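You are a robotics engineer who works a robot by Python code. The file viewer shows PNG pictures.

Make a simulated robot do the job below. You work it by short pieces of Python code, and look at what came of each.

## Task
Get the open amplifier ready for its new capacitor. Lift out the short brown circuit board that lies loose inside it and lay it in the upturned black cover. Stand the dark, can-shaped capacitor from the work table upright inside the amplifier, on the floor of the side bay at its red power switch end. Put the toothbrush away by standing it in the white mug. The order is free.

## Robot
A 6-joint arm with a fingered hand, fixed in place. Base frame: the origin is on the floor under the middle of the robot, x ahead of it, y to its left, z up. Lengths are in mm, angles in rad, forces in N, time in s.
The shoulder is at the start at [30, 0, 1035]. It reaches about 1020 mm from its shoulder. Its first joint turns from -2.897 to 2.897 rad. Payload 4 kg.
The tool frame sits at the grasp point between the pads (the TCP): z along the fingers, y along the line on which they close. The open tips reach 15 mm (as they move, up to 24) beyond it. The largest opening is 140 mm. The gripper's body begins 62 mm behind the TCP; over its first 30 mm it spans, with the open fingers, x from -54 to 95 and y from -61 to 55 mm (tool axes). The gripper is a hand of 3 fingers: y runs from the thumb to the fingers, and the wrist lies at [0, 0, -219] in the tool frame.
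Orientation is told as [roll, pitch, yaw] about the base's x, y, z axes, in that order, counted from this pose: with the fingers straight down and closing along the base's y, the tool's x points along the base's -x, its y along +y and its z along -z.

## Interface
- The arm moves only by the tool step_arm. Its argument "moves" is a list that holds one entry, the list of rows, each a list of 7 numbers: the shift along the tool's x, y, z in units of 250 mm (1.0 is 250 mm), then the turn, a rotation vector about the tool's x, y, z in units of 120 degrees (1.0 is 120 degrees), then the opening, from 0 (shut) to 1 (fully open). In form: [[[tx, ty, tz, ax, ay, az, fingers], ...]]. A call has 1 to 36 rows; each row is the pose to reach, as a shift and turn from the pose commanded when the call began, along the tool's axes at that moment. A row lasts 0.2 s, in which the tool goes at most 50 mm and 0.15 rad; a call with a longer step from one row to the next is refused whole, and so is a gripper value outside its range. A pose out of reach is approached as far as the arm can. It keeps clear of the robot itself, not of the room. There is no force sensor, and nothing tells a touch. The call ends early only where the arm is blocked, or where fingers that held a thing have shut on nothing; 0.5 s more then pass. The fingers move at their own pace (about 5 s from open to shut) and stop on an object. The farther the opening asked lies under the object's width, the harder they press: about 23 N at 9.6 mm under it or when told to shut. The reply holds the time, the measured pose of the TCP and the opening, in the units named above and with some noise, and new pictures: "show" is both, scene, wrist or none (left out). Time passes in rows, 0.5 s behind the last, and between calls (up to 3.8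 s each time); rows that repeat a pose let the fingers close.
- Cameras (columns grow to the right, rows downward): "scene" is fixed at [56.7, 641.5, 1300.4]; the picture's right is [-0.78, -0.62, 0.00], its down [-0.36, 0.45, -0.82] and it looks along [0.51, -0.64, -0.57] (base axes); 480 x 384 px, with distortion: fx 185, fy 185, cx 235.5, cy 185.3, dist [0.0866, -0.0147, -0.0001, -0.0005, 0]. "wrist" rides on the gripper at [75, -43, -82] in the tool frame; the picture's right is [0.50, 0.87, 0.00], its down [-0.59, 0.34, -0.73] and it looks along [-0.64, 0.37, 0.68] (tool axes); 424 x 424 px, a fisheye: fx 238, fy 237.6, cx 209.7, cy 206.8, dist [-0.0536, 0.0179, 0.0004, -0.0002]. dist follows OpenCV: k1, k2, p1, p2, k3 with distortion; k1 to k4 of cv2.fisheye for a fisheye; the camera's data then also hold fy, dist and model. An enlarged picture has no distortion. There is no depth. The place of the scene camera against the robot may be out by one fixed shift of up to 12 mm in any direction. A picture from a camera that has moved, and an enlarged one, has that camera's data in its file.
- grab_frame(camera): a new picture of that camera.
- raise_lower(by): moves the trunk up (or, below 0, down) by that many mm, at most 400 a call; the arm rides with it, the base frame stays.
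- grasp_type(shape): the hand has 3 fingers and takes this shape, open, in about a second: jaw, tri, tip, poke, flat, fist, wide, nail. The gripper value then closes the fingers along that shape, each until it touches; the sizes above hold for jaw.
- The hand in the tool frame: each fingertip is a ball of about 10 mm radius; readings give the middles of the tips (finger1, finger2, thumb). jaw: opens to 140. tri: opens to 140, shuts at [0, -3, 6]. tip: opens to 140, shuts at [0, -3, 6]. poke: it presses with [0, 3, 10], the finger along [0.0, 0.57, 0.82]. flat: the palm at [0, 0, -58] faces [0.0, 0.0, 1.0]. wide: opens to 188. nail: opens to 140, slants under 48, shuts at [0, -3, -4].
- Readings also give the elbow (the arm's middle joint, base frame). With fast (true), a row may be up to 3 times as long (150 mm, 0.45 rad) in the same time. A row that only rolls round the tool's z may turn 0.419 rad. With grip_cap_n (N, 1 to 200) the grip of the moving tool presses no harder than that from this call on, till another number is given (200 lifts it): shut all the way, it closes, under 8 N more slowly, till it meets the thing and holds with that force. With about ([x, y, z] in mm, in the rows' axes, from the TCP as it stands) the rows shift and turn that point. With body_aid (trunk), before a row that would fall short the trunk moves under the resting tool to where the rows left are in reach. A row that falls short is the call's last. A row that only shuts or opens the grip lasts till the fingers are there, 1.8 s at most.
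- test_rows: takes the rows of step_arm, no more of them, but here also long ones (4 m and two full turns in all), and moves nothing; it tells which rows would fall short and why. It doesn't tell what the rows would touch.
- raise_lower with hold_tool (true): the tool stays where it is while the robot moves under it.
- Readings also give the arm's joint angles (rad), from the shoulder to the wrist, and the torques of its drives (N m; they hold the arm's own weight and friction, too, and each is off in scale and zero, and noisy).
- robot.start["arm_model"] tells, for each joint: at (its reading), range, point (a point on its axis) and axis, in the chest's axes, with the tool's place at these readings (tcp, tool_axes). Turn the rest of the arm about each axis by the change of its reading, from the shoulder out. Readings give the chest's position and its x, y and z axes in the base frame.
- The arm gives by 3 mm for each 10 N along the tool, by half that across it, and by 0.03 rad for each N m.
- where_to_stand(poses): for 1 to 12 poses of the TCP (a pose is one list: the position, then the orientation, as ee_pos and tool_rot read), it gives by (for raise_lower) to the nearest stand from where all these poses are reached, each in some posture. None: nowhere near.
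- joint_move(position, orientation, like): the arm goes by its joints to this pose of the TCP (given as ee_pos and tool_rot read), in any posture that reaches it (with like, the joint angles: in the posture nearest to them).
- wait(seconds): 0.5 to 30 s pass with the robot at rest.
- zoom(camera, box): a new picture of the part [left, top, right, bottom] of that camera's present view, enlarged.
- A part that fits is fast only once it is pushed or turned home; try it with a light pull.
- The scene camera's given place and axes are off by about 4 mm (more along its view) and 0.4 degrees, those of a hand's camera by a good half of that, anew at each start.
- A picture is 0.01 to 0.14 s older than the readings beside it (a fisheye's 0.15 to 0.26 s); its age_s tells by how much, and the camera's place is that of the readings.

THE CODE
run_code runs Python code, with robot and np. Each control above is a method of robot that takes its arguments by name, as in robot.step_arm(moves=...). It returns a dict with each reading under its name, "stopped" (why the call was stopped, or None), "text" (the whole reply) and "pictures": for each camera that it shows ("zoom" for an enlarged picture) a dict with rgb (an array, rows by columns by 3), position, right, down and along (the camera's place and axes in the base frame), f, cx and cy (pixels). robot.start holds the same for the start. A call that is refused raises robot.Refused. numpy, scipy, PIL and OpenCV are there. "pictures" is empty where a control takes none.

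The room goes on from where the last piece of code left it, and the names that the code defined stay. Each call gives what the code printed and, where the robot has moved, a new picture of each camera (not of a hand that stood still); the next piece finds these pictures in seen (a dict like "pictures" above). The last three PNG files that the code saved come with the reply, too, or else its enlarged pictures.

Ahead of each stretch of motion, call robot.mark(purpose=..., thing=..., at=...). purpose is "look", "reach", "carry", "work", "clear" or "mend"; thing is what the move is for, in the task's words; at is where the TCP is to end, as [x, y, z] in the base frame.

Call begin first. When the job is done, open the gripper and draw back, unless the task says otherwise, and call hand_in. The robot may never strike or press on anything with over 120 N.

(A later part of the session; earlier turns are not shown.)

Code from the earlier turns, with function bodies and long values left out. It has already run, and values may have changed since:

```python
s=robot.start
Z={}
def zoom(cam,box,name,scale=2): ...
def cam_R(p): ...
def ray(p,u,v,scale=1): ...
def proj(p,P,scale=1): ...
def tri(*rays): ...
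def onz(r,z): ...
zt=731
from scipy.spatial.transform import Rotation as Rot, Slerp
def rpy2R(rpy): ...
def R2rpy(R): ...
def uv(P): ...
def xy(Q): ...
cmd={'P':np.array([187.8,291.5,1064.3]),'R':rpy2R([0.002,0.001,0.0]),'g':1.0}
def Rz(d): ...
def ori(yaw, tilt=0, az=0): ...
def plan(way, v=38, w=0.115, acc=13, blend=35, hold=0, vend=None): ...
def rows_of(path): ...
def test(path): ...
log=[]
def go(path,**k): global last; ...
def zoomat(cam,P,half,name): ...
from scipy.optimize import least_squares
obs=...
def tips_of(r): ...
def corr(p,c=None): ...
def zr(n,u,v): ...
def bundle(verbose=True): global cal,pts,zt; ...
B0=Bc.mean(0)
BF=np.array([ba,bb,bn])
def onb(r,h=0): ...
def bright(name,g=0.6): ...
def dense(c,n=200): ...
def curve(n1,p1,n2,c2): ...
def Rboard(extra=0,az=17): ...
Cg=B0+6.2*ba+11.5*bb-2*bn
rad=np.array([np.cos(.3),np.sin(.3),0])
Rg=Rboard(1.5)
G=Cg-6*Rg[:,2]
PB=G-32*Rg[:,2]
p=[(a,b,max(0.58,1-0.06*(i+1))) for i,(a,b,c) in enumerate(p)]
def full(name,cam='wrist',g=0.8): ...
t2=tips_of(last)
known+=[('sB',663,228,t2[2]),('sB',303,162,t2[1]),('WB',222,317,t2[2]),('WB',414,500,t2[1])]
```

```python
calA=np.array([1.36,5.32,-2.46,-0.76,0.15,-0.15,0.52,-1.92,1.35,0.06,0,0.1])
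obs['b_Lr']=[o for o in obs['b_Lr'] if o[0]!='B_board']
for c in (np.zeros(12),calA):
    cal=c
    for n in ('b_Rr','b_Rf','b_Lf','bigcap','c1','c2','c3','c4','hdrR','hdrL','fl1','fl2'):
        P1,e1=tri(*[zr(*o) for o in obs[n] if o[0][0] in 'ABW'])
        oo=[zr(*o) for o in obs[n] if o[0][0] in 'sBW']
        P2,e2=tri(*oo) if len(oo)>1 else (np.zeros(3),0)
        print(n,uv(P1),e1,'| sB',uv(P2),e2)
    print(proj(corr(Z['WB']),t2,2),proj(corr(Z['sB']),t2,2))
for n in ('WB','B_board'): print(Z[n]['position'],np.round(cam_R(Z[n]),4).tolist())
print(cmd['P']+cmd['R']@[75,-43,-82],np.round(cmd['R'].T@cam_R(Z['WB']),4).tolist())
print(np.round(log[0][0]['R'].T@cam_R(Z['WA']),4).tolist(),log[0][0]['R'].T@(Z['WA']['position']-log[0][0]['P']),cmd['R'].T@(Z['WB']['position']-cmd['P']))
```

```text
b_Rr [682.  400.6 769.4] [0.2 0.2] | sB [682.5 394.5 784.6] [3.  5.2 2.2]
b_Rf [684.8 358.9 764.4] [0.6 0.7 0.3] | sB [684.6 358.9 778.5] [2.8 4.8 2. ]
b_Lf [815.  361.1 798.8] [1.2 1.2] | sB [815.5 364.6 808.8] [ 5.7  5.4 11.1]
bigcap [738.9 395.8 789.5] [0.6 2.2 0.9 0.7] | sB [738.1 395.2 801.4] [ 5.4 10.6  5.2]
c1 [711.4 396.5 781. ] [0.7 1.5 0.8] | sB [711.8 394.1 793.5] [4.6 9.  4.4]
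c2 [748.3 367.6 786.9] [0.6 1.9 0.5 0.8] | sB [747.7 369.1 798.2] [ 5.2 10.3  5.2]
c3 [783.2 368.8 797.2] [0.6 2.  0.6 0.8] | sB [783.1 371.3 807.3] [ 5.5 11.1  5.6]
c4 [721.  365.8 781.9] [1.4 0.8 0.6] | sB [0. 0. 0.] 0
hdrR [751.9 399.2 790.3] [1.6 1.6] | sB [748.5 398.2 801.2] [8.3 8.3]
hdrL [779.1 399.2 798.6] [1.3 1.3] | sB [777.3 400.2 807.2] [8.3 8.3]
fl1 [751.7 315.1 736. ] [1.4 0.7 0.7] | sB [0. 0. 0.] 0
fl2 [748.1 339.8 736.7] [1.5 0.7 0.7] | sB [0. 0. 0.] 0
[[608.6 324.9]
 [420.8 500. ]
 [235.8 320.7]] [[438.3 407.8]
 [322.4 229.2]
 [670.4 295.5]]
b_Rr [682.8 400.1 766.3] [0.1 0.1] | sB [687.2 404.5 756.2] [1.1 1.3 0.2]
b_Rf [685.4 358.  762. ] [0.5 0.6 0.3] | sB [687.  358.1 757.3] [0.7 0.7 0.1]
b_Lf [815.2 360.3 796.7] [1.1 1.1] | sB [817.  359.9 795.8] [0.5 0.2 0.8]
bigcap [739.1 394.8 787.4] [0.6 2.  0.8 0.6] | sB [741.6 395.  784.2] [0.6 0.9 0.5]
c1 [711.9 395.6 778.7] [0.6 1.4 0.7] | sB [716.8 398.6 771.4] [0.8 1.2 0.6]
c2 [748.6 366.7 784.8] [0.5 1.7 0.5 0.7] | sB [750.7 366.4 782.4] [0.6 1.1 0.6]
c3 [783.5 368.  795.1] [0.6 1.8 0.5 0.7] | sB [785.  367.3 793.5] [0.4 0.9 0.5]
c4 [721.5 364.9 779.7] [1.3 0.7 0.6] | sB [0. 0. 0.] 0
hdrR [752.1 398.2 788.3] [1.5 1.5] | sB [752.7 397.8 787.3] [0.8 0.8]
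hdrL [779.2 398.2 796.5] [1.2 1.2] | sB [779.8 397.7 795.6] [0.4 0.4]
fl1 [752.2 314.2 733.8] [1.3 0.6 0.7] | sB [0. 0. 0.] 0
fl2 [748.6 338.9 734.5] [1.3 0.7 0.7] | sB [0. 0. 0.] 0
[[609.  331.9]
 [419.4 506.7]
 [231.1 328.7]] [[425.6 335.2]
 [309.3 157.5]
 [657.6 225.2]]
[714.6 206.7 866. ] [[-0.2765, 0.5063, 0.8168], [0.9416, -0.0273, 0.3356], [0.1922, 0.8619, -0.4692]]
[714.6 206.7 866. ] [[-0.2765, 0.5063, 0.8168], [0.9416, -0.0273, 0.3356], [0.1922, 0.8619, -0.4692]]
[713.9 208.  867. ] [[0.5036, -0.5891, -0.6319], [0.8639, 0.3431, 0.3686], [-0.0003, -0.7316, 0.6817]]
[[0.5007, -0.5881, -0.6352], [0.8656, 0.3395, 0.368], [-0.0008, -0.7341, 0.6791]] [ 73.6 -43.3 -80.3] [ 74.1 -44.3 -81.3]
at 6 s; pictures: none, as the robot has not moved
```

```python
from scipy.sparse import lil_matrix
SC=np.array([56.7,641.5,1300.4])
stands=[]  # (camera position, offset 6)
def stand_of(p):
    pos=np.array(p['position'])
    if np.linalg.norm(pos-SC)<1: return -1
    for i,st in enumerate(stands):
        if np.linalg.norm(st['pos']-pos)<3 and Rot.from_matrix(st['R'].T@cam_R(p)).magnitude()<0.02: return i
    stands.append({'pos':pos,'R':cam_R(p),'off':np.zeros(6)});return len(stands)-1
cal=np.r_[calA,0,0]
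def corr(p,c=None,offs=None):
    c=cal if c is None else c
    i=stand_of(p);q=dict(p)
    if i<0: k=c[:6];R=cam_R(p);pos=SC;fs=c[12]
    else: k=c[6:12]+(stands[i]['off'] if offs is None else offs[i]);R=stands[i]['R'];pos=stands[i]['pos'];fs=c[13]
    q['position']=pos+R@k[:3];q['f']=p['f']*(1+fs/100)
    if 'fy' in p:q['fy']=p['fy']*(1+fs/100)
    R=R@Rot.from_rotvec(np.radians(k[3:])).as_matrix();q['right'],q['down'],q['along']=R.T;return q
CT=cam_R({'right':[0.5,0.866,0],'down':[-0.5885,0.3398,-0.7337],'along':[-0.6354,0.3668,0.6795]});CP=np.array([74.5,-43,-81.5])
# hand points: (picture,u,v,tool coords,wrist picture of that stop)
ft0=np.array(s['fingertips']);ft2=np.array(last['fingertips'])
known=[('s_hand',549,660,ft0[0],'w_cap'),('s_hand',115,483,ft0[1],'w_cap'),('sA_hand',406,410,ft0[0],'WA'),('sA_hand',341,257,ft0[1],'WA'),('sA_hand',604,324,ft0[2],'WA'),
('sB',663,228,ft2[2],'WB'),('sB',303,162,ft2[1],'WB'),('sB',425,345,ft2[0],'WB'),('WB',226,319,ft2[2],'WB'),('WB',414,502,ft2[1],'WB'),('WB',602,320,ft2[0],'WB')]
def bundle(verbose=True,sp=1.0,sr=0.2):
    global cal,zt,pts
    names=list(obs)
    X0=np.array([tri(*[zr(*o) for o in obs[n]])[0] for n in names])
    def loc(o):
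        d=cam_R(Z[o[0]]).T@ray(Z[o[0]],o[1],o[2],2)[1];return d/d[2]
    O=[(j,stand_of(Z[o[0]]),loc(o)) for j,n in enumerate(names) for o in obs[n]]
    Kn=[(stand_of(Z[o[0]]),loc(o),CT.T@(o[3]-CP),stand_of(Z[o[4]])) for o in known]
    J=np.array([o[0] for o in O]);I=np.array([o[1] for o in O]);D=np.array([o[2] for o in O]);ns=len(stands)
    tab=[j for j,n in enumerate(names) if n.startswith('t_')]
    def res(x):
        c=x[:14];offs=x[15:15+6*ns].reshape(-1,6);X=x[15+6*ns:].reshape(-1,3)
        out=[c/np.array([8,8,8,.3,.3,.3,1.5,1.5,2.5,.2,.2,.2,.2,.2]),(offs/[sp,sp,sp,sr,sr,sr]).ravel()]
        Ps=[];Rs=[]
        for i in list(range(ns))+[-1]:
            k=c[:6] if i<0 else c[6:12]+offs[i];R=cam_R(Z['s_cap']) if i<0 else stands[i]['R'];pos=SC if i<0 else stands[i]['pos']
            Ps.append(pos+R@k[:3]);Rs.append(R@Rot.from_rotvec(np.radians(k[3:])).as_matrix())
        Ps=np.array(Ps);Rs=np.array(Rs);fs=np.r_[[c[13]]*ns,c[12]]/100+1
        d=D.copy();d[:,2]*=fs[I];d/=np.linalg.norm(d,axis=1)[:,None]
        v=X[J]-Ps[I];out.append((np.cross(v,np.einsum('nij,nj->ni',Rs[I],d))/(0.25+0.0008*np.linalg.norm(v,axis=1))[:,None]).ravel())
        out.append((X[tab,2]-x[14])/0.4)
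        for i,dl,pc,k in Kn:
            Pw=stands[k]['pos']+stands[k]['R']@(offs[k][:3]+Rot.from_rotvec(np.radians(offs[k][3:])).apply(pc))
            dl=dl*[1,1,fs[i]];dl=dl/np.linalg.norm(dl)
            out.append(np.cross(Pw-Ps[i],Rs[i]@dl)/1.2)
        return np.concatenate(out)
    sol=least_squares(res,np.r_[cal,zt,np.ravel([st['off'] for st in stands]),X0.ravel()],loss='soft_l1',f_scale=2)
    cal=sol.x[:14];zt=sol.x[14]
    for st,o in zip(stands,sol.x[15:15+6*ns].reshape(-1,6)): st['off']=o
    pts=dict(zip(names,sol.x[15+6*ns:].reshape(-1,3)))
    sd=np.sqrt(np.diag(np.linalg.inv(sol.jac.T@sol.jac)))
    print('cost',round(sol.cost,1),'cal',cal.round(2).tolist(),'zt',zt.round(1),sd[14].round(1))
    for st in stands: print('  ',st['pos'],st['off'].round(2).tolist(),st['R']@st['off'][:3])
    if verbose:
        for n in (names if verbose is True else verbose): print(n,uv(pts[n]),tri(*[zr(*o) for o in obs[n]])[1])
def toolpose(name):
    st=stands[stand_of(Z[name])];R=st['R']@Rot.from_rotvec(np.radians(st['off'][3:])).as_matrix()@CT.T
    return st['pos']+st['R']@st['off'][:3]-R@CP,R
bundle()
Pt,Rt=toolpose('WB');print(Pt-cmd['P'],np.degrees(Rot.from_matrix(Rt@cmd['R'].T).as_rotvec()))
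```

```text
cost 21.2 cal [0.89, 8.12, -0.17, -0.51, 0.16, -0.16, 0.89, -0.44, 1.36, 0.13, 0.06, 0.05, 0.01, -0.03] zt 719.7 1.4
   [ 578.5  234.4 1007.2] [-0.05, -0.39, -0.91, 0.15, 0.11, -0.01] [-1.  -0.2  0.1]
   [714.6 206.7 866. ] [-0.04, 0.65, 0.2, -0.03, 0.0, -0.08] [0.5 0.  0.5]
   [ 113.1  248.6 1144.6] [-0.12, 0.01, 0.63, -0.02, -0.08, 0.05] [ 0.5  0.1 -0.4]
b_Rr [687.2 405.4 757.2] [0.5 0.2 0.2 0.3]
b_Rf [687.3 358.7 758.7] [0.1 0.4 0.5 0.3 0.8 0.3]
b_Lr [816.3 406.5 796.3] [0.2 0.4 0.5 0.2]
b_Lf [816.1 359.9 797.4] [0.1 0.1 0.2 0.1]
bigcap [740.8 394.9 786.5] [0.4 0.1 0.4 0.3 0.4 0.3]
c1 [716.3 398.7 773.2] [0.3 0.2 0.2 0.  0.2]
c2 [750.1 366.5 784.1] [0.4 0.  0.2 0.1 0.1 0.2 0.3]
c3 [784.2 367.2 795.4] [0.3 0.  0.5 0.1 0.1 0.2 0.1]
red [724.9 397.7 773.5] [0. 0.]
green [793.6 367.1 795.6] [0. 0.]
bolt [861.6 347.7 803.3] [2.1 1.  0.9 0.2]
hs1 [597.7 335.9 824.9] [0.4 0.4]
hs2 [590.7 376.6 822.9] [0.6 0.6]
hs3 [597.7 335.1 720.9] [0.4 0.4]
hs4 [540.5 330.1 825.6] [0.4 0.4]
pc1 [685.3 232.  864.2] [0.4 0.7 0.4]
pc2 [678.8 204.4 868.2] [0.4 0.5 0.2]
pc3 [679.2 204.8 729.9] [0.1 0.1]
t_screw [580.5  48.6 719.7] [0.1 0.1]
chip [640.2  84.4 721.1] [0.1 0.1]
t_sp1 [646.4  66.8 719.7] [0. 0.]
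t_sp2 [497.9  21.1 719.7] [0.2 0.2]
t_cov [624.9 144.1 719.7] [0.2 0.2]
hole [607.5 144.4 743.5] [0. 0.]
covtop [623.2 142.3 849.3] [0.1 0.1]
covtop2 [303.7 150.  848.4] [0.4 0.4]
pin1 [683.8  45.9 772.1] [0.3 0.3]
pin2 [685.5  36.2 771.8] [0.4 0.4]
t_sp3 [701.7  67.5 719.7] [0.1 0.1]
t_sp4 [806.1  91.  719.7] [0.4 0.4]
c4 [723.7 365.4 777.8] [0.  0.1 0.1]
c5 [750.5 388.2 784.5] [0.  0.1 0.1]
fl1 [754.3 313.5 731.7] [0.1 0.  0.1]
fl2 [751.1 338.7 731.9] [0.1 0.1 0.1]
hdrR [752.4 397.6 789.4] [0.2 0.4 0.2]
hdrL [779.2 397.4 797.9] [0.1 0.3 0.4]
T2a [731.6 341.6 773.7] [0.1 0.1]
T2b [745.5 341.5 777.8] [0.1 0.1]
[ 0.4 -0.9 -0.3] [-0.1  0.1  0.3]
at 6 s; pictures: none, as the robot has not moved
```

```python
Bc=np.array([pts[n] for n in ('b_Rr','b_Rf','b_Lr','b_Lf')]);B0=Bc.mean(0)
ba=(Bc[2]+Bc[3]-Bc[0]-Bc[1])/2;bb=(Bc[0]+Bc[2]-Bc[1]-Bc[3])/2
print(np.linalg.norm(ba),np.linalg.norm(bb),uv(B0))
ba/=np.linalg.norm(ba);bb-=ba*(ba@bb);bb/=np.linalg.norm(bb);bn=-np.cross(ba,bb)
BF=np.array([ba,bb,bn]);print(uv(BF).round(3).tolist())
for n in ('T2a','T2b','c1','c2','c3','c4','c5','bigcap','hdrR','hdrL','b_Rr','b_Rf','b_Lr','b_Lf'): print(n,BF@(pts[n]-B0))
print([onb(zr('A_gap',*a),2) for a in [(468,340),(543,433),(667,598),(727,674)]])
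print([onb(zr('A_gap',*a),0) for a in [(435,510),(550,655)]],[onb(zr('B_board',*a),0) for a in [(548,422),(590,520),(140,385),(250,520),(400,690)]])
print([BF@(Pt+Rt@t-B0) for t in ft2],(BF@Rt[:,2]).round(3).tolist())
```

```text
134.7232995818776 46.686304739063274 [751.7 382.6 777.4]
[[0.957, 0.008, 0.289], [0.0, 1.0, -0.029], [-0.289, 0.028, 0.957]]
T2a [-20.7 -40.9   1.2]
T2b [ -6.2 -41.1   1. ]
c1 [-35.   16.2   6.7]
c2 [  0.2 -16.4   6.4]
c3 [ 36.1 -15.9   7.4]
c4 [-26.8 -17.3   8. ]
c5 [0.9 5.3 7.3]
bigcap [-7.7 12.  12.2]
hdrR [ 4.2 14.7 11.8]
hdrL [32.3 14.2 12.1]
b_Rr [-67.4  23.4  -0.1]
b_Rf [-67.3 -23.4   0.1]
b_Lr [67.5 23.3  0.1]
b_Lf [ 67.2 -23.3  -0.1]
[array([-20.9, -41.2,   2. ]), array([ -6.7, -41.6,   2. ]), array([ 19.9, -41.3,   2. ]), array([ 33.3, -41.5,   2. ])]
[array([ -5.4, -23.3,   0. ]), array([ 19.3, -23. ,   0. ])] [array([ -1.1, -23.5,   0. ]), array([ 19. , -23.6,   0. ]), array([-36.2,  24.7,  -0. ]), array([-9.7, 24.4, -0. ]), array([38.7, 22. , -0. ])]
[array([  5.9, -34.2,  28.4]), array([49.9, 41.5, 26.3]), array([-38.2,  41. ,  26.3])] [0.017, -0.017, -1.0]
at 6 s; pictures: none, as the robot has not moved
```

```python
G=cmd['P']+0.8*ba-4.5*bb-29.2*bn
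p=plan([(G+16*bn,Rg,0.58),(G,Rg,0.58)],v=7,acc=(5,2.5),blend=6)
print(G);test(p)
robot.mark(purpose='reach',thing='short brown circuit board',at=G.tolist())
go(p)
full('WC')
zoomat('wrist',B0,95,'C_board');bright('C_board',.7)
zoomat('scene',B0+[0,0,10],17,'sC');bright('sC',.7)
```

```text
[813.6 257.7 782.5]
6 rows: every row is in reach
fingertips at the last pose, as now bent (base frame): [[779.0, 294.0, 779.0], [862.0, 270.0, 789.0], [802.0, 211.0, 763.0]]
time: 7.8
ee_pos: [814.6, 258.8, 782.1]
tool_rot: [0.293, -0.113, -0.28]
grip_width: 81.4
shape: jaw
fingertips: [[43.2, 25.0, 5.0], [-44.4, 25.0, 6.5], [0.3, -50.9, 5.1]]
joint angles: [-0.267, 1.367, 0.0, 1.932, 0.197, 1.326, -1.065]
joint torques: [-0.34, -33.2, 0.41, -11.94, 0.3, -0.31, -0.06]
elbow: [374.2, 94.8, 1108.6]
joints allow a turn about the tool's z of: [4.014, -1.92]
trunk travel left (down, up): [-35.0, 555.0]
chest position: [0.6, 0.3, 1034.5]
chest axes: [[1.0, 0.0, -0.0004], [0.0, 1.0, -0.0002], [0.0004, 0.0002, 1.0]]
stopped None err [ 1.   1.1 -0.4] deg [-0.08, 0.12, 0.21]
C_board {'position': array([718.2, 217.9, 837.7]), 'right': array([-0.3,  0.9,  0.2]), 'down': array([ 0.5, -0. ,  0.9]), 'along': array([ 0.8,  0.3, -0.5]), 'f': np.float64(443.5), 'cx': np.float64(180.3), 'cy': np.float64(269.4), 'age_s': np.float64(0.207), 'rgb': (424, 424, 3)}
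sC {'position': array([  56.7,  641.5, 1300.4]), 'right': array([-0.8, -0.6,  0. ]), 'down': array([-0.4,  0.4, -0.8]), 'along': array([ 0.5, -0.6, -0.6]), 'f': np.float64(2104.9), 'cx': np.float64(1029.6), 'cy': np.float64(229.1), 'age_s': np.float64(0.098), 'rgb': (384, 480, 3)}
at 8 s; pictures: scene, wrist, WC.png, C_board.png, sC.png
```

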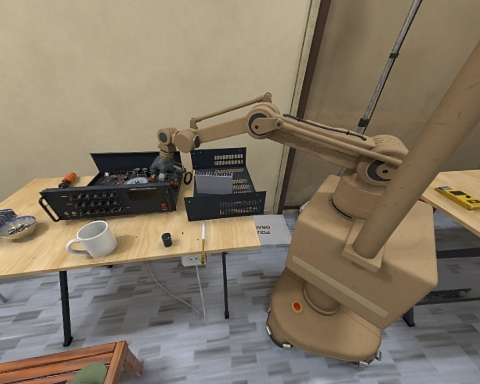

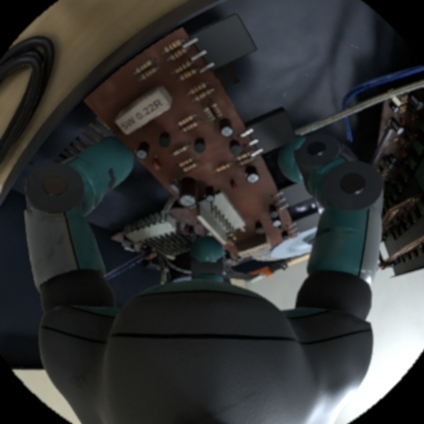

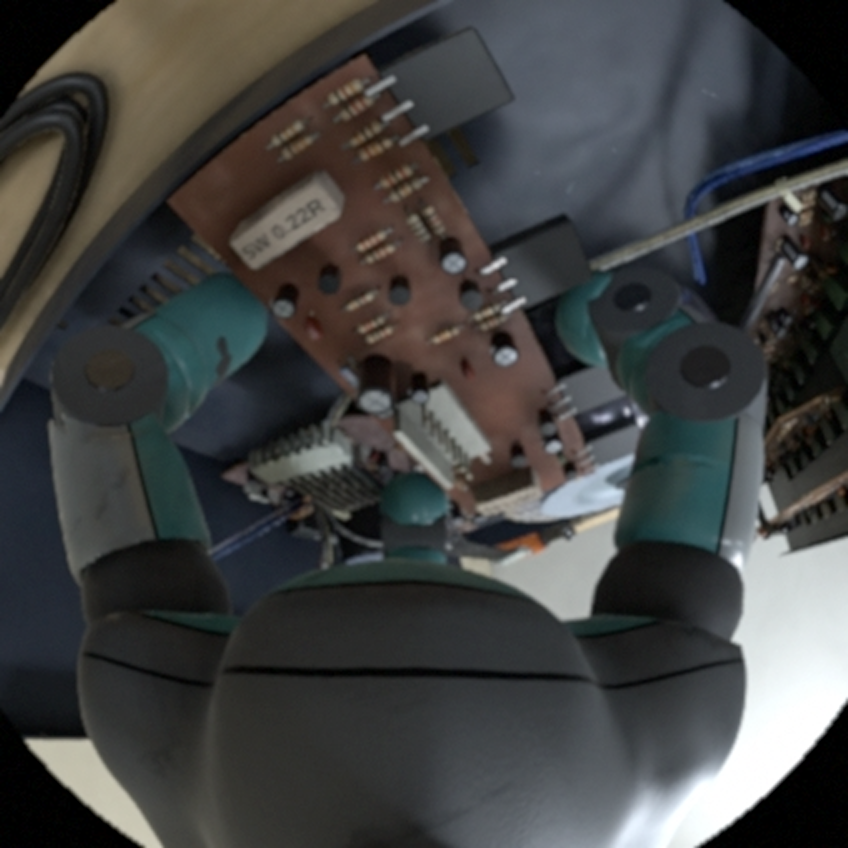

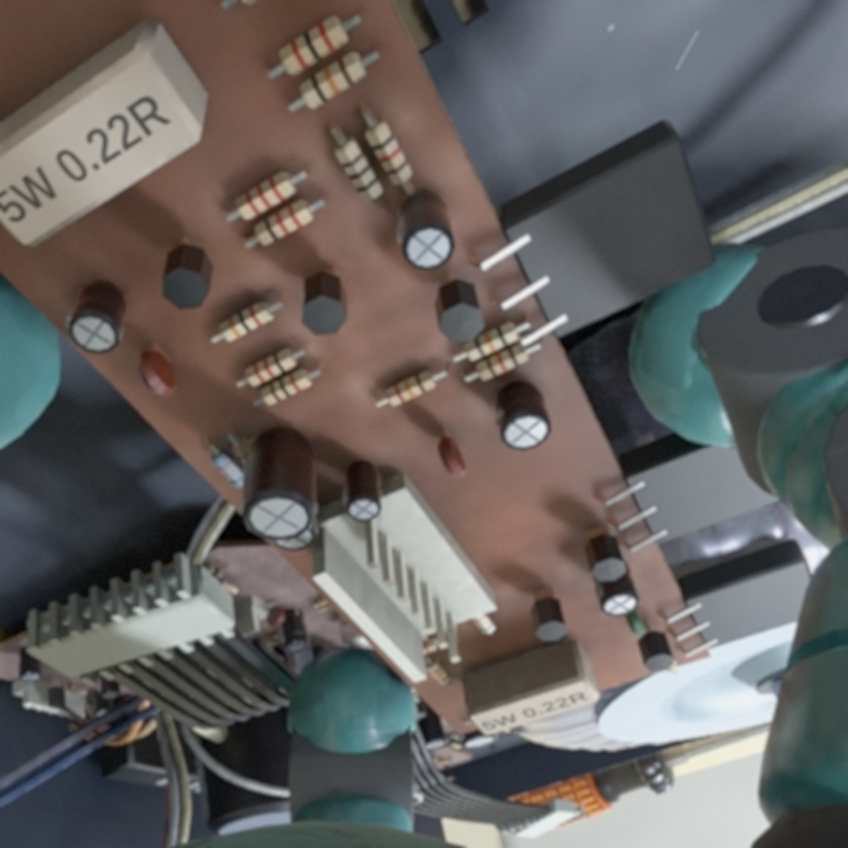

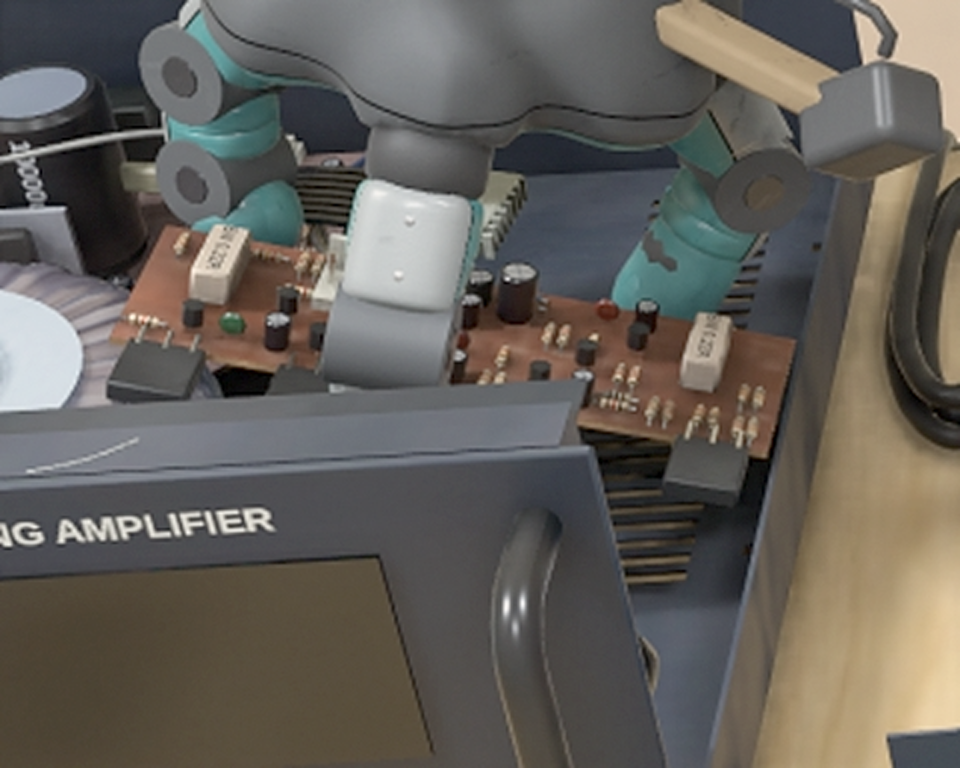

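```python
BM={n:BF@(pts[n]-B0) for n in ('T2a','T2b','c1','c2','c3','c4','c5','bigcap','hdrR','hdrL','b_Rr','b_Rf','b_Lr','b_Lf')}
def board_pose(ob,init=None):
    # returns origin, axes(rows) in the base frame
    O_,F_=(B0,BF) if init is None else init
    rs=[(BM[n],zr(pn,u,v)) for n,pn,u,v in ob]
    def res(x):
        F=F_@Rot.from_rotvec(x[3:]).as_matrix().T
        return np.concatenate([np.cross(O_+x[:3]+m@F-o,d) for m,(o,d) in rs])
    sol=least_squares(res,np.zeros(6));x=sol.x
    print('rms',np.sqrt(np.mean(sol.fun**2)).round(2),'moved',x[:3],np.degrees(x[3:]))
    return O_+x[:3],F_@Rot.from_rotvec(x[3:]).as_matrix().T
obC=[('c1','C_board',94,332),('c2','C_board',526,430),('c3','C_board',620,603),('c4','C_board',428,247),('c5','C_board',364,508),('bigcap','C_board',278,516),('hdrR','C_board',315,579),('hdrL','C_board',414,685),('b_Lf','C_board',710,656),('b_Rr','WC',167,202),('b_Rf','WC',364,55)]
Ob,Fb=board_pose(obC)
Pt,Rt=toolpose('WC');print([Fb@(Pt+Rt@t-Ob) for t in ft2])
```

```text
rms 0.16 moved [ 0.4 -0.2 -1.8] [-0.4 -0.2 -0.3]
[array([  7.5, -39.6,  -0.1]), array([51.6, 36.1, -2.7]), array([-36.5,  35.7,  -3. ])]
at 8 s; pictures: none, as the robot has not moved
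```

```python
go([(cmd['P'],cmd['R'],0.0)],grip_cap_n=10)
full('WD')
zoomat('wrist',B0,95,'D_board');bright('D_board',.7)
zoomat('scene',B0+[0,0,10],17,'sD');bright('sD',.7)
```

```text
time: 12.1
ee_pos: [814.3, 258.3, 782.3]
tool_rot: [0.293, -0.111, -0.282]
grip_width: 24.5
shape: jaw
fingertips: [[26.8, 15.6, 2.9], [-5.2, 3.3, 2.3], [0.0, -18.0, 3.5]]
joint angles: [-0.267, 1.363, 0.0, 1.934, 0.197, 1.326, -1.065]
joint torques: [-0.62, -32.94, 0.6, -11.88, 0.23, -0.22, -0.07]
elbow: [376.3, 93.4, 1109.5]
joints allow a turn about the tool's z of: [4.014, -1.92]
trunk travel left (down, up): [-35.0, 555.0]
chest position: [0.6, 0.3, 1034.5]
chest axes: [[1.0, 0.0, -0.0004], [0.0, 1.0, -0.0002], [0.0004, 0.0002, 1.0]]
stopped in row 1: the held thing left the tool; the commanded pose is now the measured one
stopped stopped in row 1: the held thing left the tool; the commanded pose is now the measured one err [ 0.7  0.6 -0.2] deg [-0.05, 0.23, 0.09]
D_board {'position': array([717.8, 217.5, 837.7]), 'right': array([-0.3,  0.9,  0.2]), 'down': array([ 0.5, -0. ,  0.9]), 'along': array([ 0.8,  0.3, -0.5]), 'f': np.float64(443.2), 'cx': np.float64(177.6), 'cy': np.float64(269.5), 'age_s': np.float64(0.188), 'rgb': (424, 424, 3)}
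sD {'position': array([  56.7,  641.5, 1300.4]), 'right': array([-0.8, -0.6,  0. ]), 'down': array([-0.4,  0.4, -0.8]), 'along': array([ 0.5, -0.6, -0.6]), 'f': np.float64(2104.9), 'cx': np.float64(1029.6), 'cy': np.float64(229.1), 'age_s': np.float64(0.113), 'rgb': (384, 480, 3)}
at 12 s; pictures: scene, wrist, WD.png, D_board.png, sD.png
```

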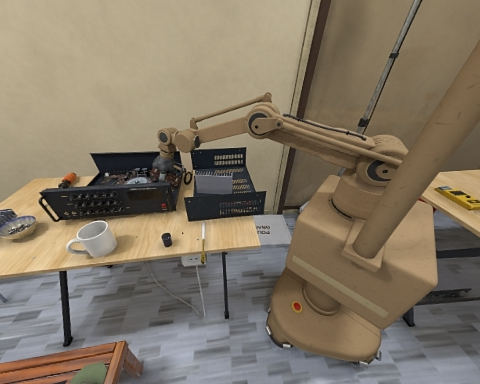

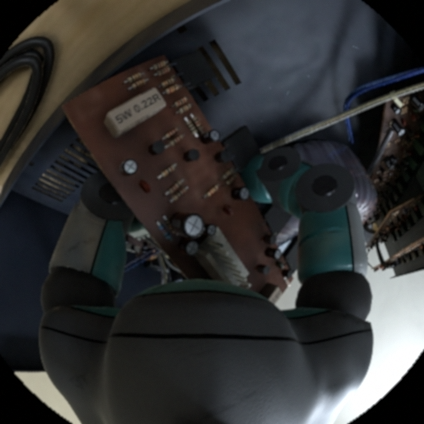

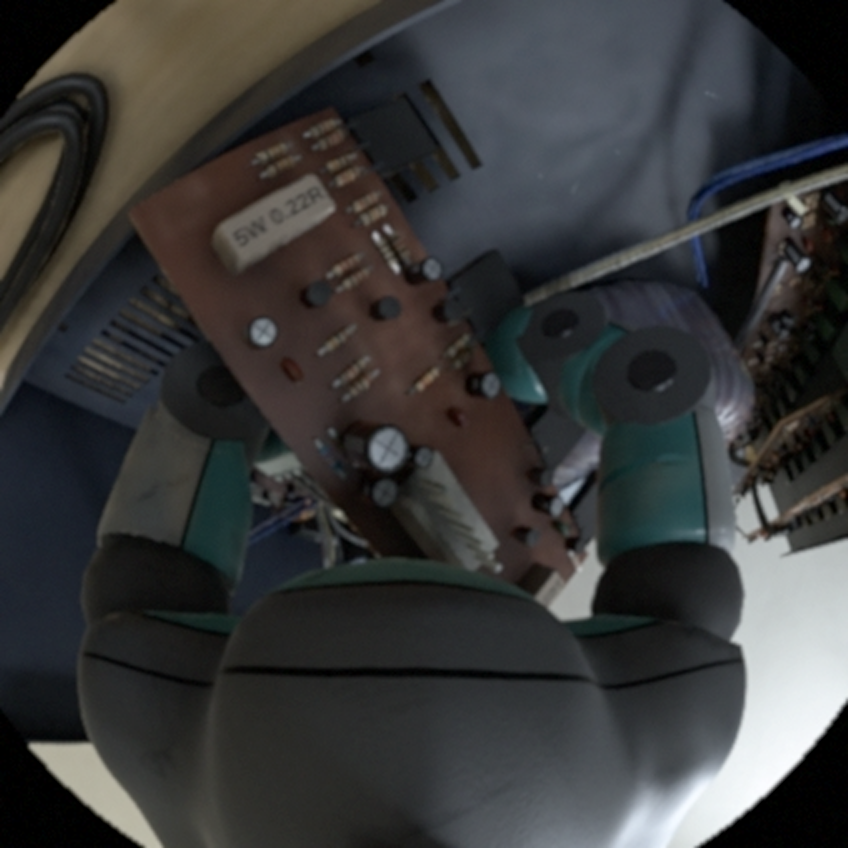

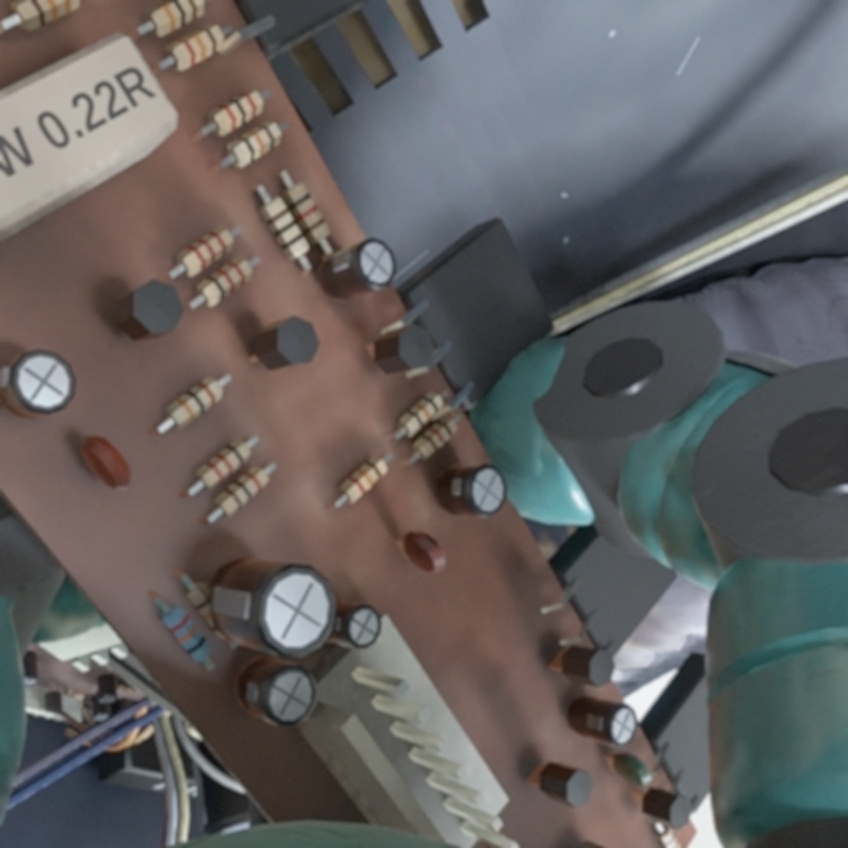

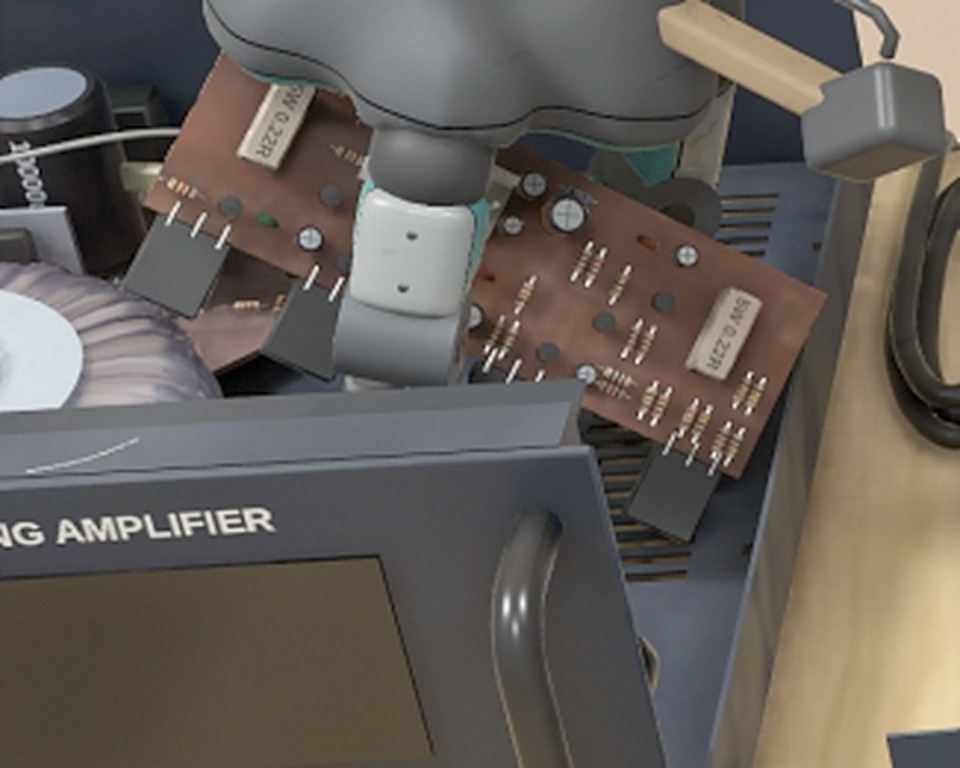

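```python
r=robot.grab_frame(camera='wrist');print(r['text'])
full('WD2')
obD=[('c1','D_board',43,381),('c2','D_board',486,490),('c3','D_board',622,724),('c4','D_board',376,264),('c5','D_board',364,626),('bigcap','D_board',299,610),('b_Lf','D_board',697,831),('b_Rr','WD',129,214),('b_Rf','WD',333,108),
('c1','sD',687,255),('c3','sD',310,238),('c4','sD',586,373),('c5','sD',512,225),('bigcap','sD',567,214),('b_Rr','sD',826,295),('b_Rf','sD',738,478),('b_Lf','sD',143,205)]
Ob,Fb=board_pose(obD)
Pt,Rt=toolpose('WD');ft=np.array(last['fingertips'])
print('tips in board',[Fb@(Pt+Rt@t-Ob) for t in ft])
print('board in tool',Rt.T@(Ob-Pt),(Fb@Rt).round(2).tolist())
print('axes uv',uv(Fb).round(2).tolist(),uv(Ob))
for n in ('b_Rr','b_Rf','b_Lr','b_Lf','hdrL','bigcap'):print(n,uv(Ob+BM[n]@Fb),Rt.T@(Ob+BM[n]@Fb-Pt))
for m in ([-63,-41.5,-3],[-49,-41.5,-3],[50,-41.5,-3],[64,-41.5,-3]):print(m,uv(Ob+m@Fb),Rt.T@(Ob+m@Fb-Pt))
zoom('wrist',[60,140,210,290],'D_th');bright('D_th',.55)
zoom('wrist',[215,125,315,225],'D_f1');bright('D_f1',.6)
```

```text
taken
rms 0.39 moved [ -3.4 -10.1  18.8] [-17.9 -44.8 -21. ]
tips in board [array([  3.7, -33.9,   2.4]), array([  7.8, -12.6, -24.3]), array([-12.7,  -4.8, -24.6])]
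board in tool [ 11.4  -5.5 -19. ] [[-0.44, 0.84, -0.33], [-0.45, -0.52, -0.73], [0.78, 0.17, -0.61]]
axes uv [[0.8, -0.01, 0.6], [-0.43, 0.68, 0.59], [-0.42, -0.73, 0.54]] [742.2 387.4 796.2]
b_Rr [678.1 404.3 769.6] [ 30.6 -74.1 -14. ]
b_Rf [698.4 372.4 742. ] [ 51.6 -49.7  19.8]
b_Lr [786.1 402.2 850.6] [-28.8  38.8 -58. ]
b_Lf [806.1 370.6 822.7] [ -7.8  62.8 -23.9]
hdrL [756.8 387.7 830.5] [  0.1  16.2 -47.2]
bigcap [725.7 386.7 805.3] [ 18.9 -16.1 -32.6]
[-63, -41.5, -3] [711.  362.3 732.2] [ 55.5 -37.2  33.4]
[-49, -41.5, -3] [722.2 362.1 740.6] [ 49.3 -25.5  28.9]
[50, -41.5, -3] [801.4 360.7 800. ] [ 5.7 57.3 -3.4]
[64, -41.5, -3] [812.6 360.5 808.4] [-0.5 69.  -7.9]
D_th {'position': array([717.8, 217.5, 837.7]), 'right': array([-0.3,  0.9,  0.2]), 'down': array([ 0.5, -0. ,  0.9]), 'along': array([ 0.8,  0.3, -0.5]), 'f': np.float64(533.6), 'cx': np.float64(423.2), 'cy': np.float64(186.5), 'age_s': np.float64(0.188), 'rgb': (424, 424, 3)}
D_f1 {'position': array([717.8, 217.5, 837.7]), 'right': array([-0.3,  0.9,  0.2]), 'down': array([ 0.5, -0. ,  0.9]), 'along': array([ 0.8,  0.3, -0.5]), 'f': np.float64(878.7), 'cx': np.float64(-20.1), 'cy': np.float64(348.1), 'age_s': np.float64(0.188), 'rgb': (424, 424, 3)}
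at 12 s; pictures: WD2.png, D_th.png, D_f1.png
```

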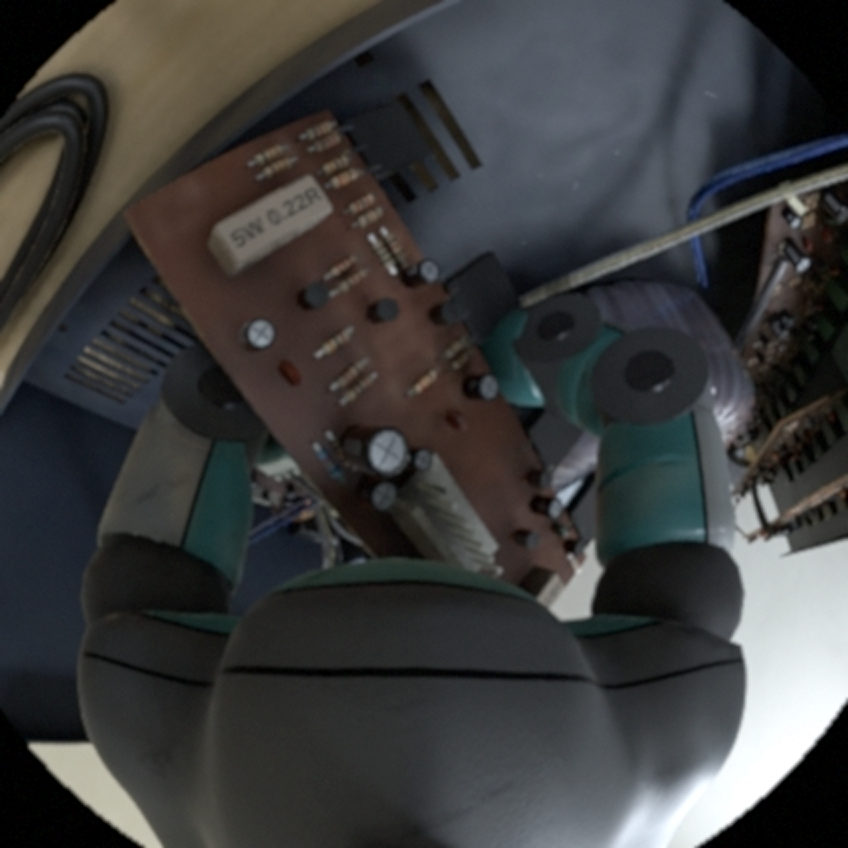

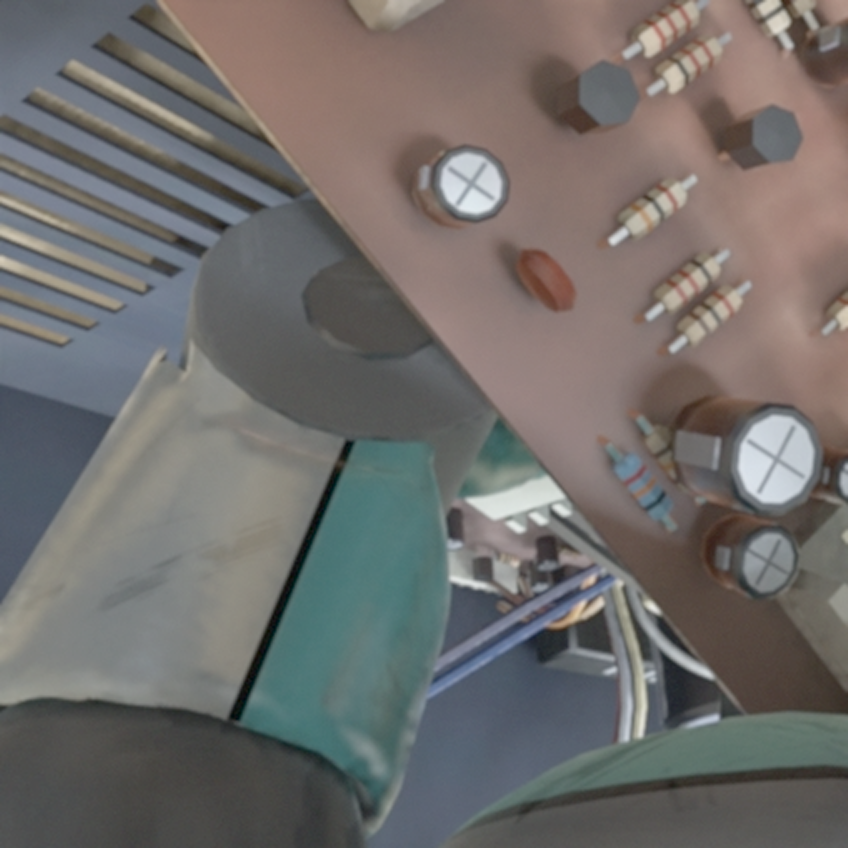

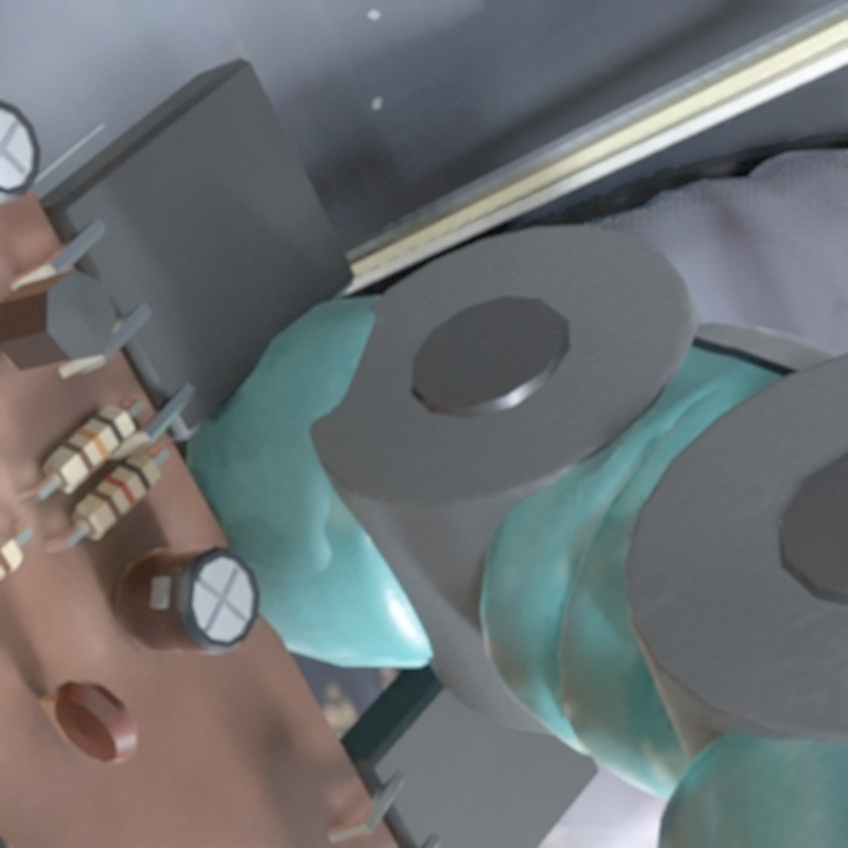

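```python
cmd['P']=np.array([814.3,258.3,782.3]);cmd['R']=rpy2R([0.293,-0.112,-0.281]);cmd['g']=0.0
robot.mark(purpose='carry',thing='short brown circuit board',at=xy([440,470,750]).tolist())
go(plan([(cmd['P']+[0,0,20],cmd['R'],0.0)],v=5,acc=2.5))
full('WE',g=.7)
zoomat('scene',B0+[0,0,30],20,'sE');bright('sE',.7)
```

```text
time: 14.1
ee_pos: [812.5, 257.3, 801.6]
tool_rot: [0.293, -0.111, -0.282]
grip_width: 3.9
shape: jaw
fingertips: [[20.3, 11.0, 8.2], [-7.7, 3.9, 5.0], [-0.1, -10.6, 6.0]]
joint angles: [-0.267, 1.326, 0.0, 1.913, 0.197, 1.326, -1.065]
joint torques: [-0.74, -33.46, 0.31, -11.97, 0.3, -0.2, -0.1]
elbow: [371.4, 92.3, 1121.5]
joints allow a turn about the tool's z of: [4.014, -1.92]
trunk travel left (down, up): [-35.0, 555.0]
chest position: [0.6, 0.3, 1034.5]
chest axes: [[1.0, 0.0, -0.0004], [0.0, 1.0, -0.0002], [0.0004, 0.0002, 1.0]]
stopped in row 5: the held thing left the tool; the commanded pose is now the measured one
stopped stopped in row 5: the held thing left the tool; the commanded pose is now the measured one err [-1.8 -1.  -0.7] deg [0.02, 0.06, -0.06]
sE {'position': array([  56.7,  641.5, 1300.4]), 'right': array([-0.8, -0.6,  0. ]), 'down': array([-0.4,  0.4, -0.8]), 'along': array([ 0.5, -0.6, -0.6]), 'f': np.float64(1791.2), 'cx': np.float64(920.2), 'cy': np.float64(261.9), 'age_s': np.float64(0.101), 'rgb': (384, 480, 3)}
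at 14 s; pictures: scene, wrist, WE.png, sE.png
```

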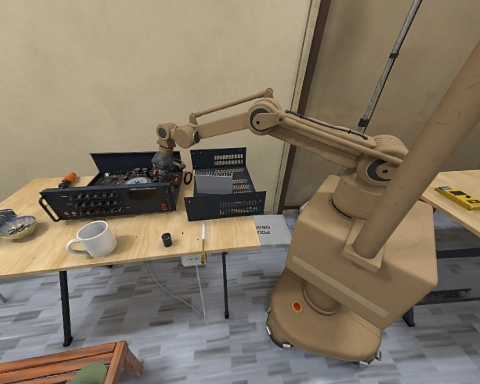

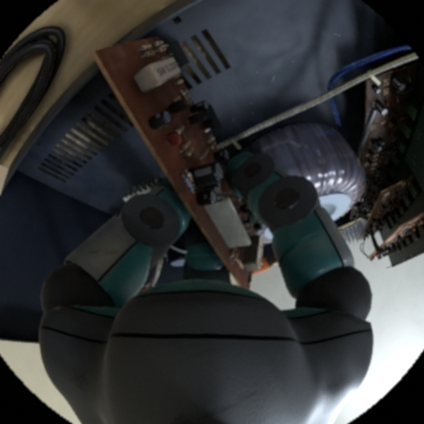

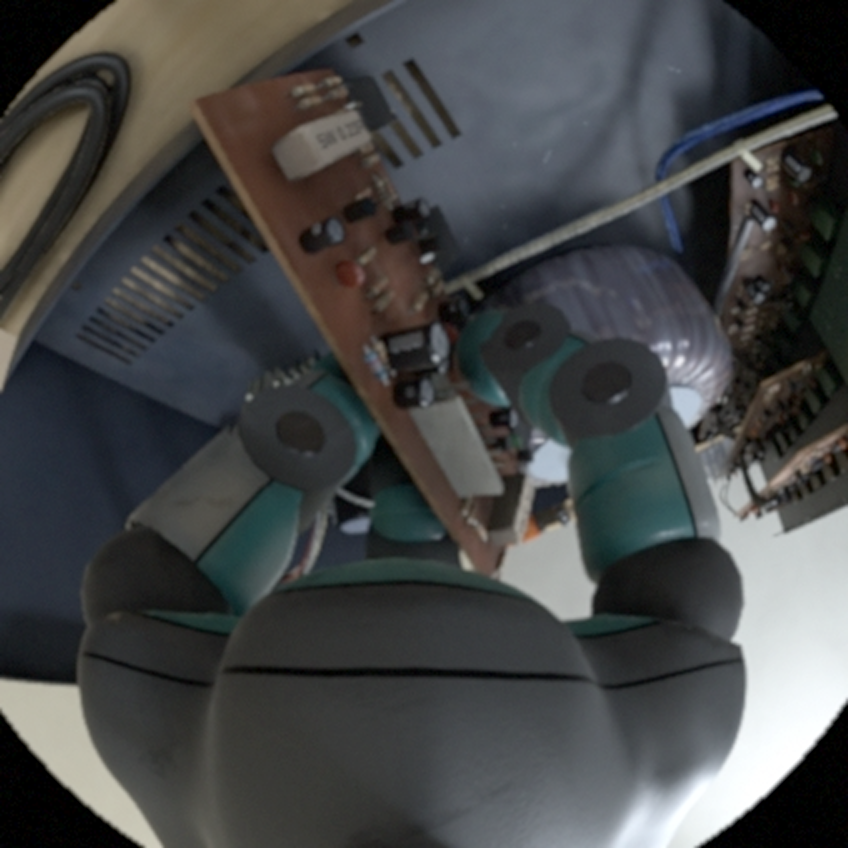

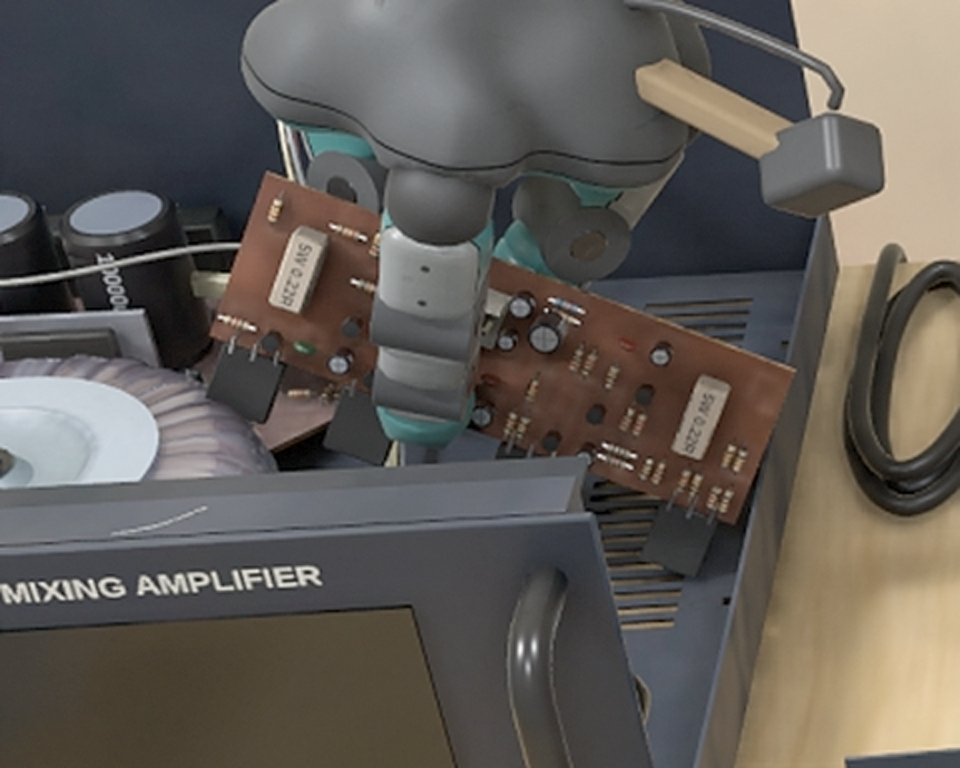

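```python
cmd['P']=np.array(last['ee_pos']);cmd['R']=rpy2R(last['tool_rot'])
obE=[('c1','sE',660,355),('c2','sE',481,416),('c3','sE',338,365),('c5','sE',506,342),('bigcap','sE',544,338),('b_Rr','sE',796,371),('b_Rf','sE',734,525),('b_Lf','sE',209,335),('b_Lr','sE',268,173),('b_Rr','WE',197,99),('b_Rf','WE',331,70),('c1','WE',335,231),('bigcap','WE',440,346),('b_Lr','WE',490,578)]
Ob,Fb=board_pose(obE,(Ob,Fb))
def report(name):
    Pt,Rt=toolpose(name);ft=np.array(last['fingertips'])
    print('tips in board',[Fb@(Pt+Rt@t-Ob) for t in ft])
    print('board in tool',Rt.T@(Ob-Pt),(Fb@Rt).round(2).tolist())
    print('axes uv',uv(Fb).round(2).tolist(),uv(Ob))
    for n in ('b_Rr','b_Rf','b_Lr','b_Lf'):print(n,uv(Ob+BM[n]@Fb),Rt.T@(Ob+BM[n]@Fb-Pt))
    for m in ([-63,-41.5,-3],[64,-41.5,-3]):print(m,uv(Ob+m@Fb),Rt.T@(Ob+m@Fb-Pt))
report('WE')
full('WE2',g=.7)
zoom('wrist',[150,120,290,260],'E_f');bright('E_f',.55)
zoomat('scene',B0+[0,0,30],20,'sE2');bright('sE2',.7)
```

```text
rms 0.89 moved [-2.3  3.   0.5] [-23.6  -4.5 -21.3]
tips in board [array([ 12.5, -12.5,  13.1]), array([ 23.9,  -4.6, -12.4]), array([  7.7,  -3. , -14.7])]
board in tool [15.9 -9.2  0.7] [[-0.59, 0.8, -0.13], [-0.11, -0.23, -0.97], [0.8, 0.56, -0.23]]
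axes uv [[0.9, 0.13, 0.41], [-0.43, 0.25, 0.86], [0.01, -0.96, 0.29]] [742.6 383.7 796.7]
b_Rr [671.8 380.9 788.9] [ 53.3 -68.3 -13.4]
b_Rf [692.2 368.9 748.6] [ 58.4 -57.2  31.7]
b_Lr [793.3 398.4 844.9] [-26.7  39.  -30.3]
b_Lf [813.3 386.6 804.4] [-21.5  49.7  14.8]
[-63, -41.5, -3] [703.9 367.8 733.8] [ 55.4 -51.3  49.3]
[64, -41.5, -3] [818.3 384.3 786.5] [-19.9  49.7  33.4]
E_f {'position': array([717.4, 218.2, 858.6]), 'right': array([-0.3,  0.9,  0.2]), 'down': array([ 0.5, -0. ,  0.9]), 'along': array([ 0.8,  0.3, -0.5]), 'f': np.float64(656.8), 'cx': np.float64(178.4), 'cy': np.float64(266.1), 'age_s': np.float64(0.209), 'rgb': (424, 424, 3)}
sE2 {'position': array([  56.7,  641.5, 1300.4]), 'right': array([-0.8, -0.6,  0. ]), 'down': array([-0.4,  0.4, -0.8]), 'along': array([ 0.5, -0.6, -0.6]), 'f': np.float64(1791.2), 'cx': np.float64(920.2), 'cy': np.float64(261.9), 'age_s': np.float64(0.101), 'rgb': (384, 480, 3)}
at 14 s; pictures: WE2.png, E_f.png, sE2.png
```

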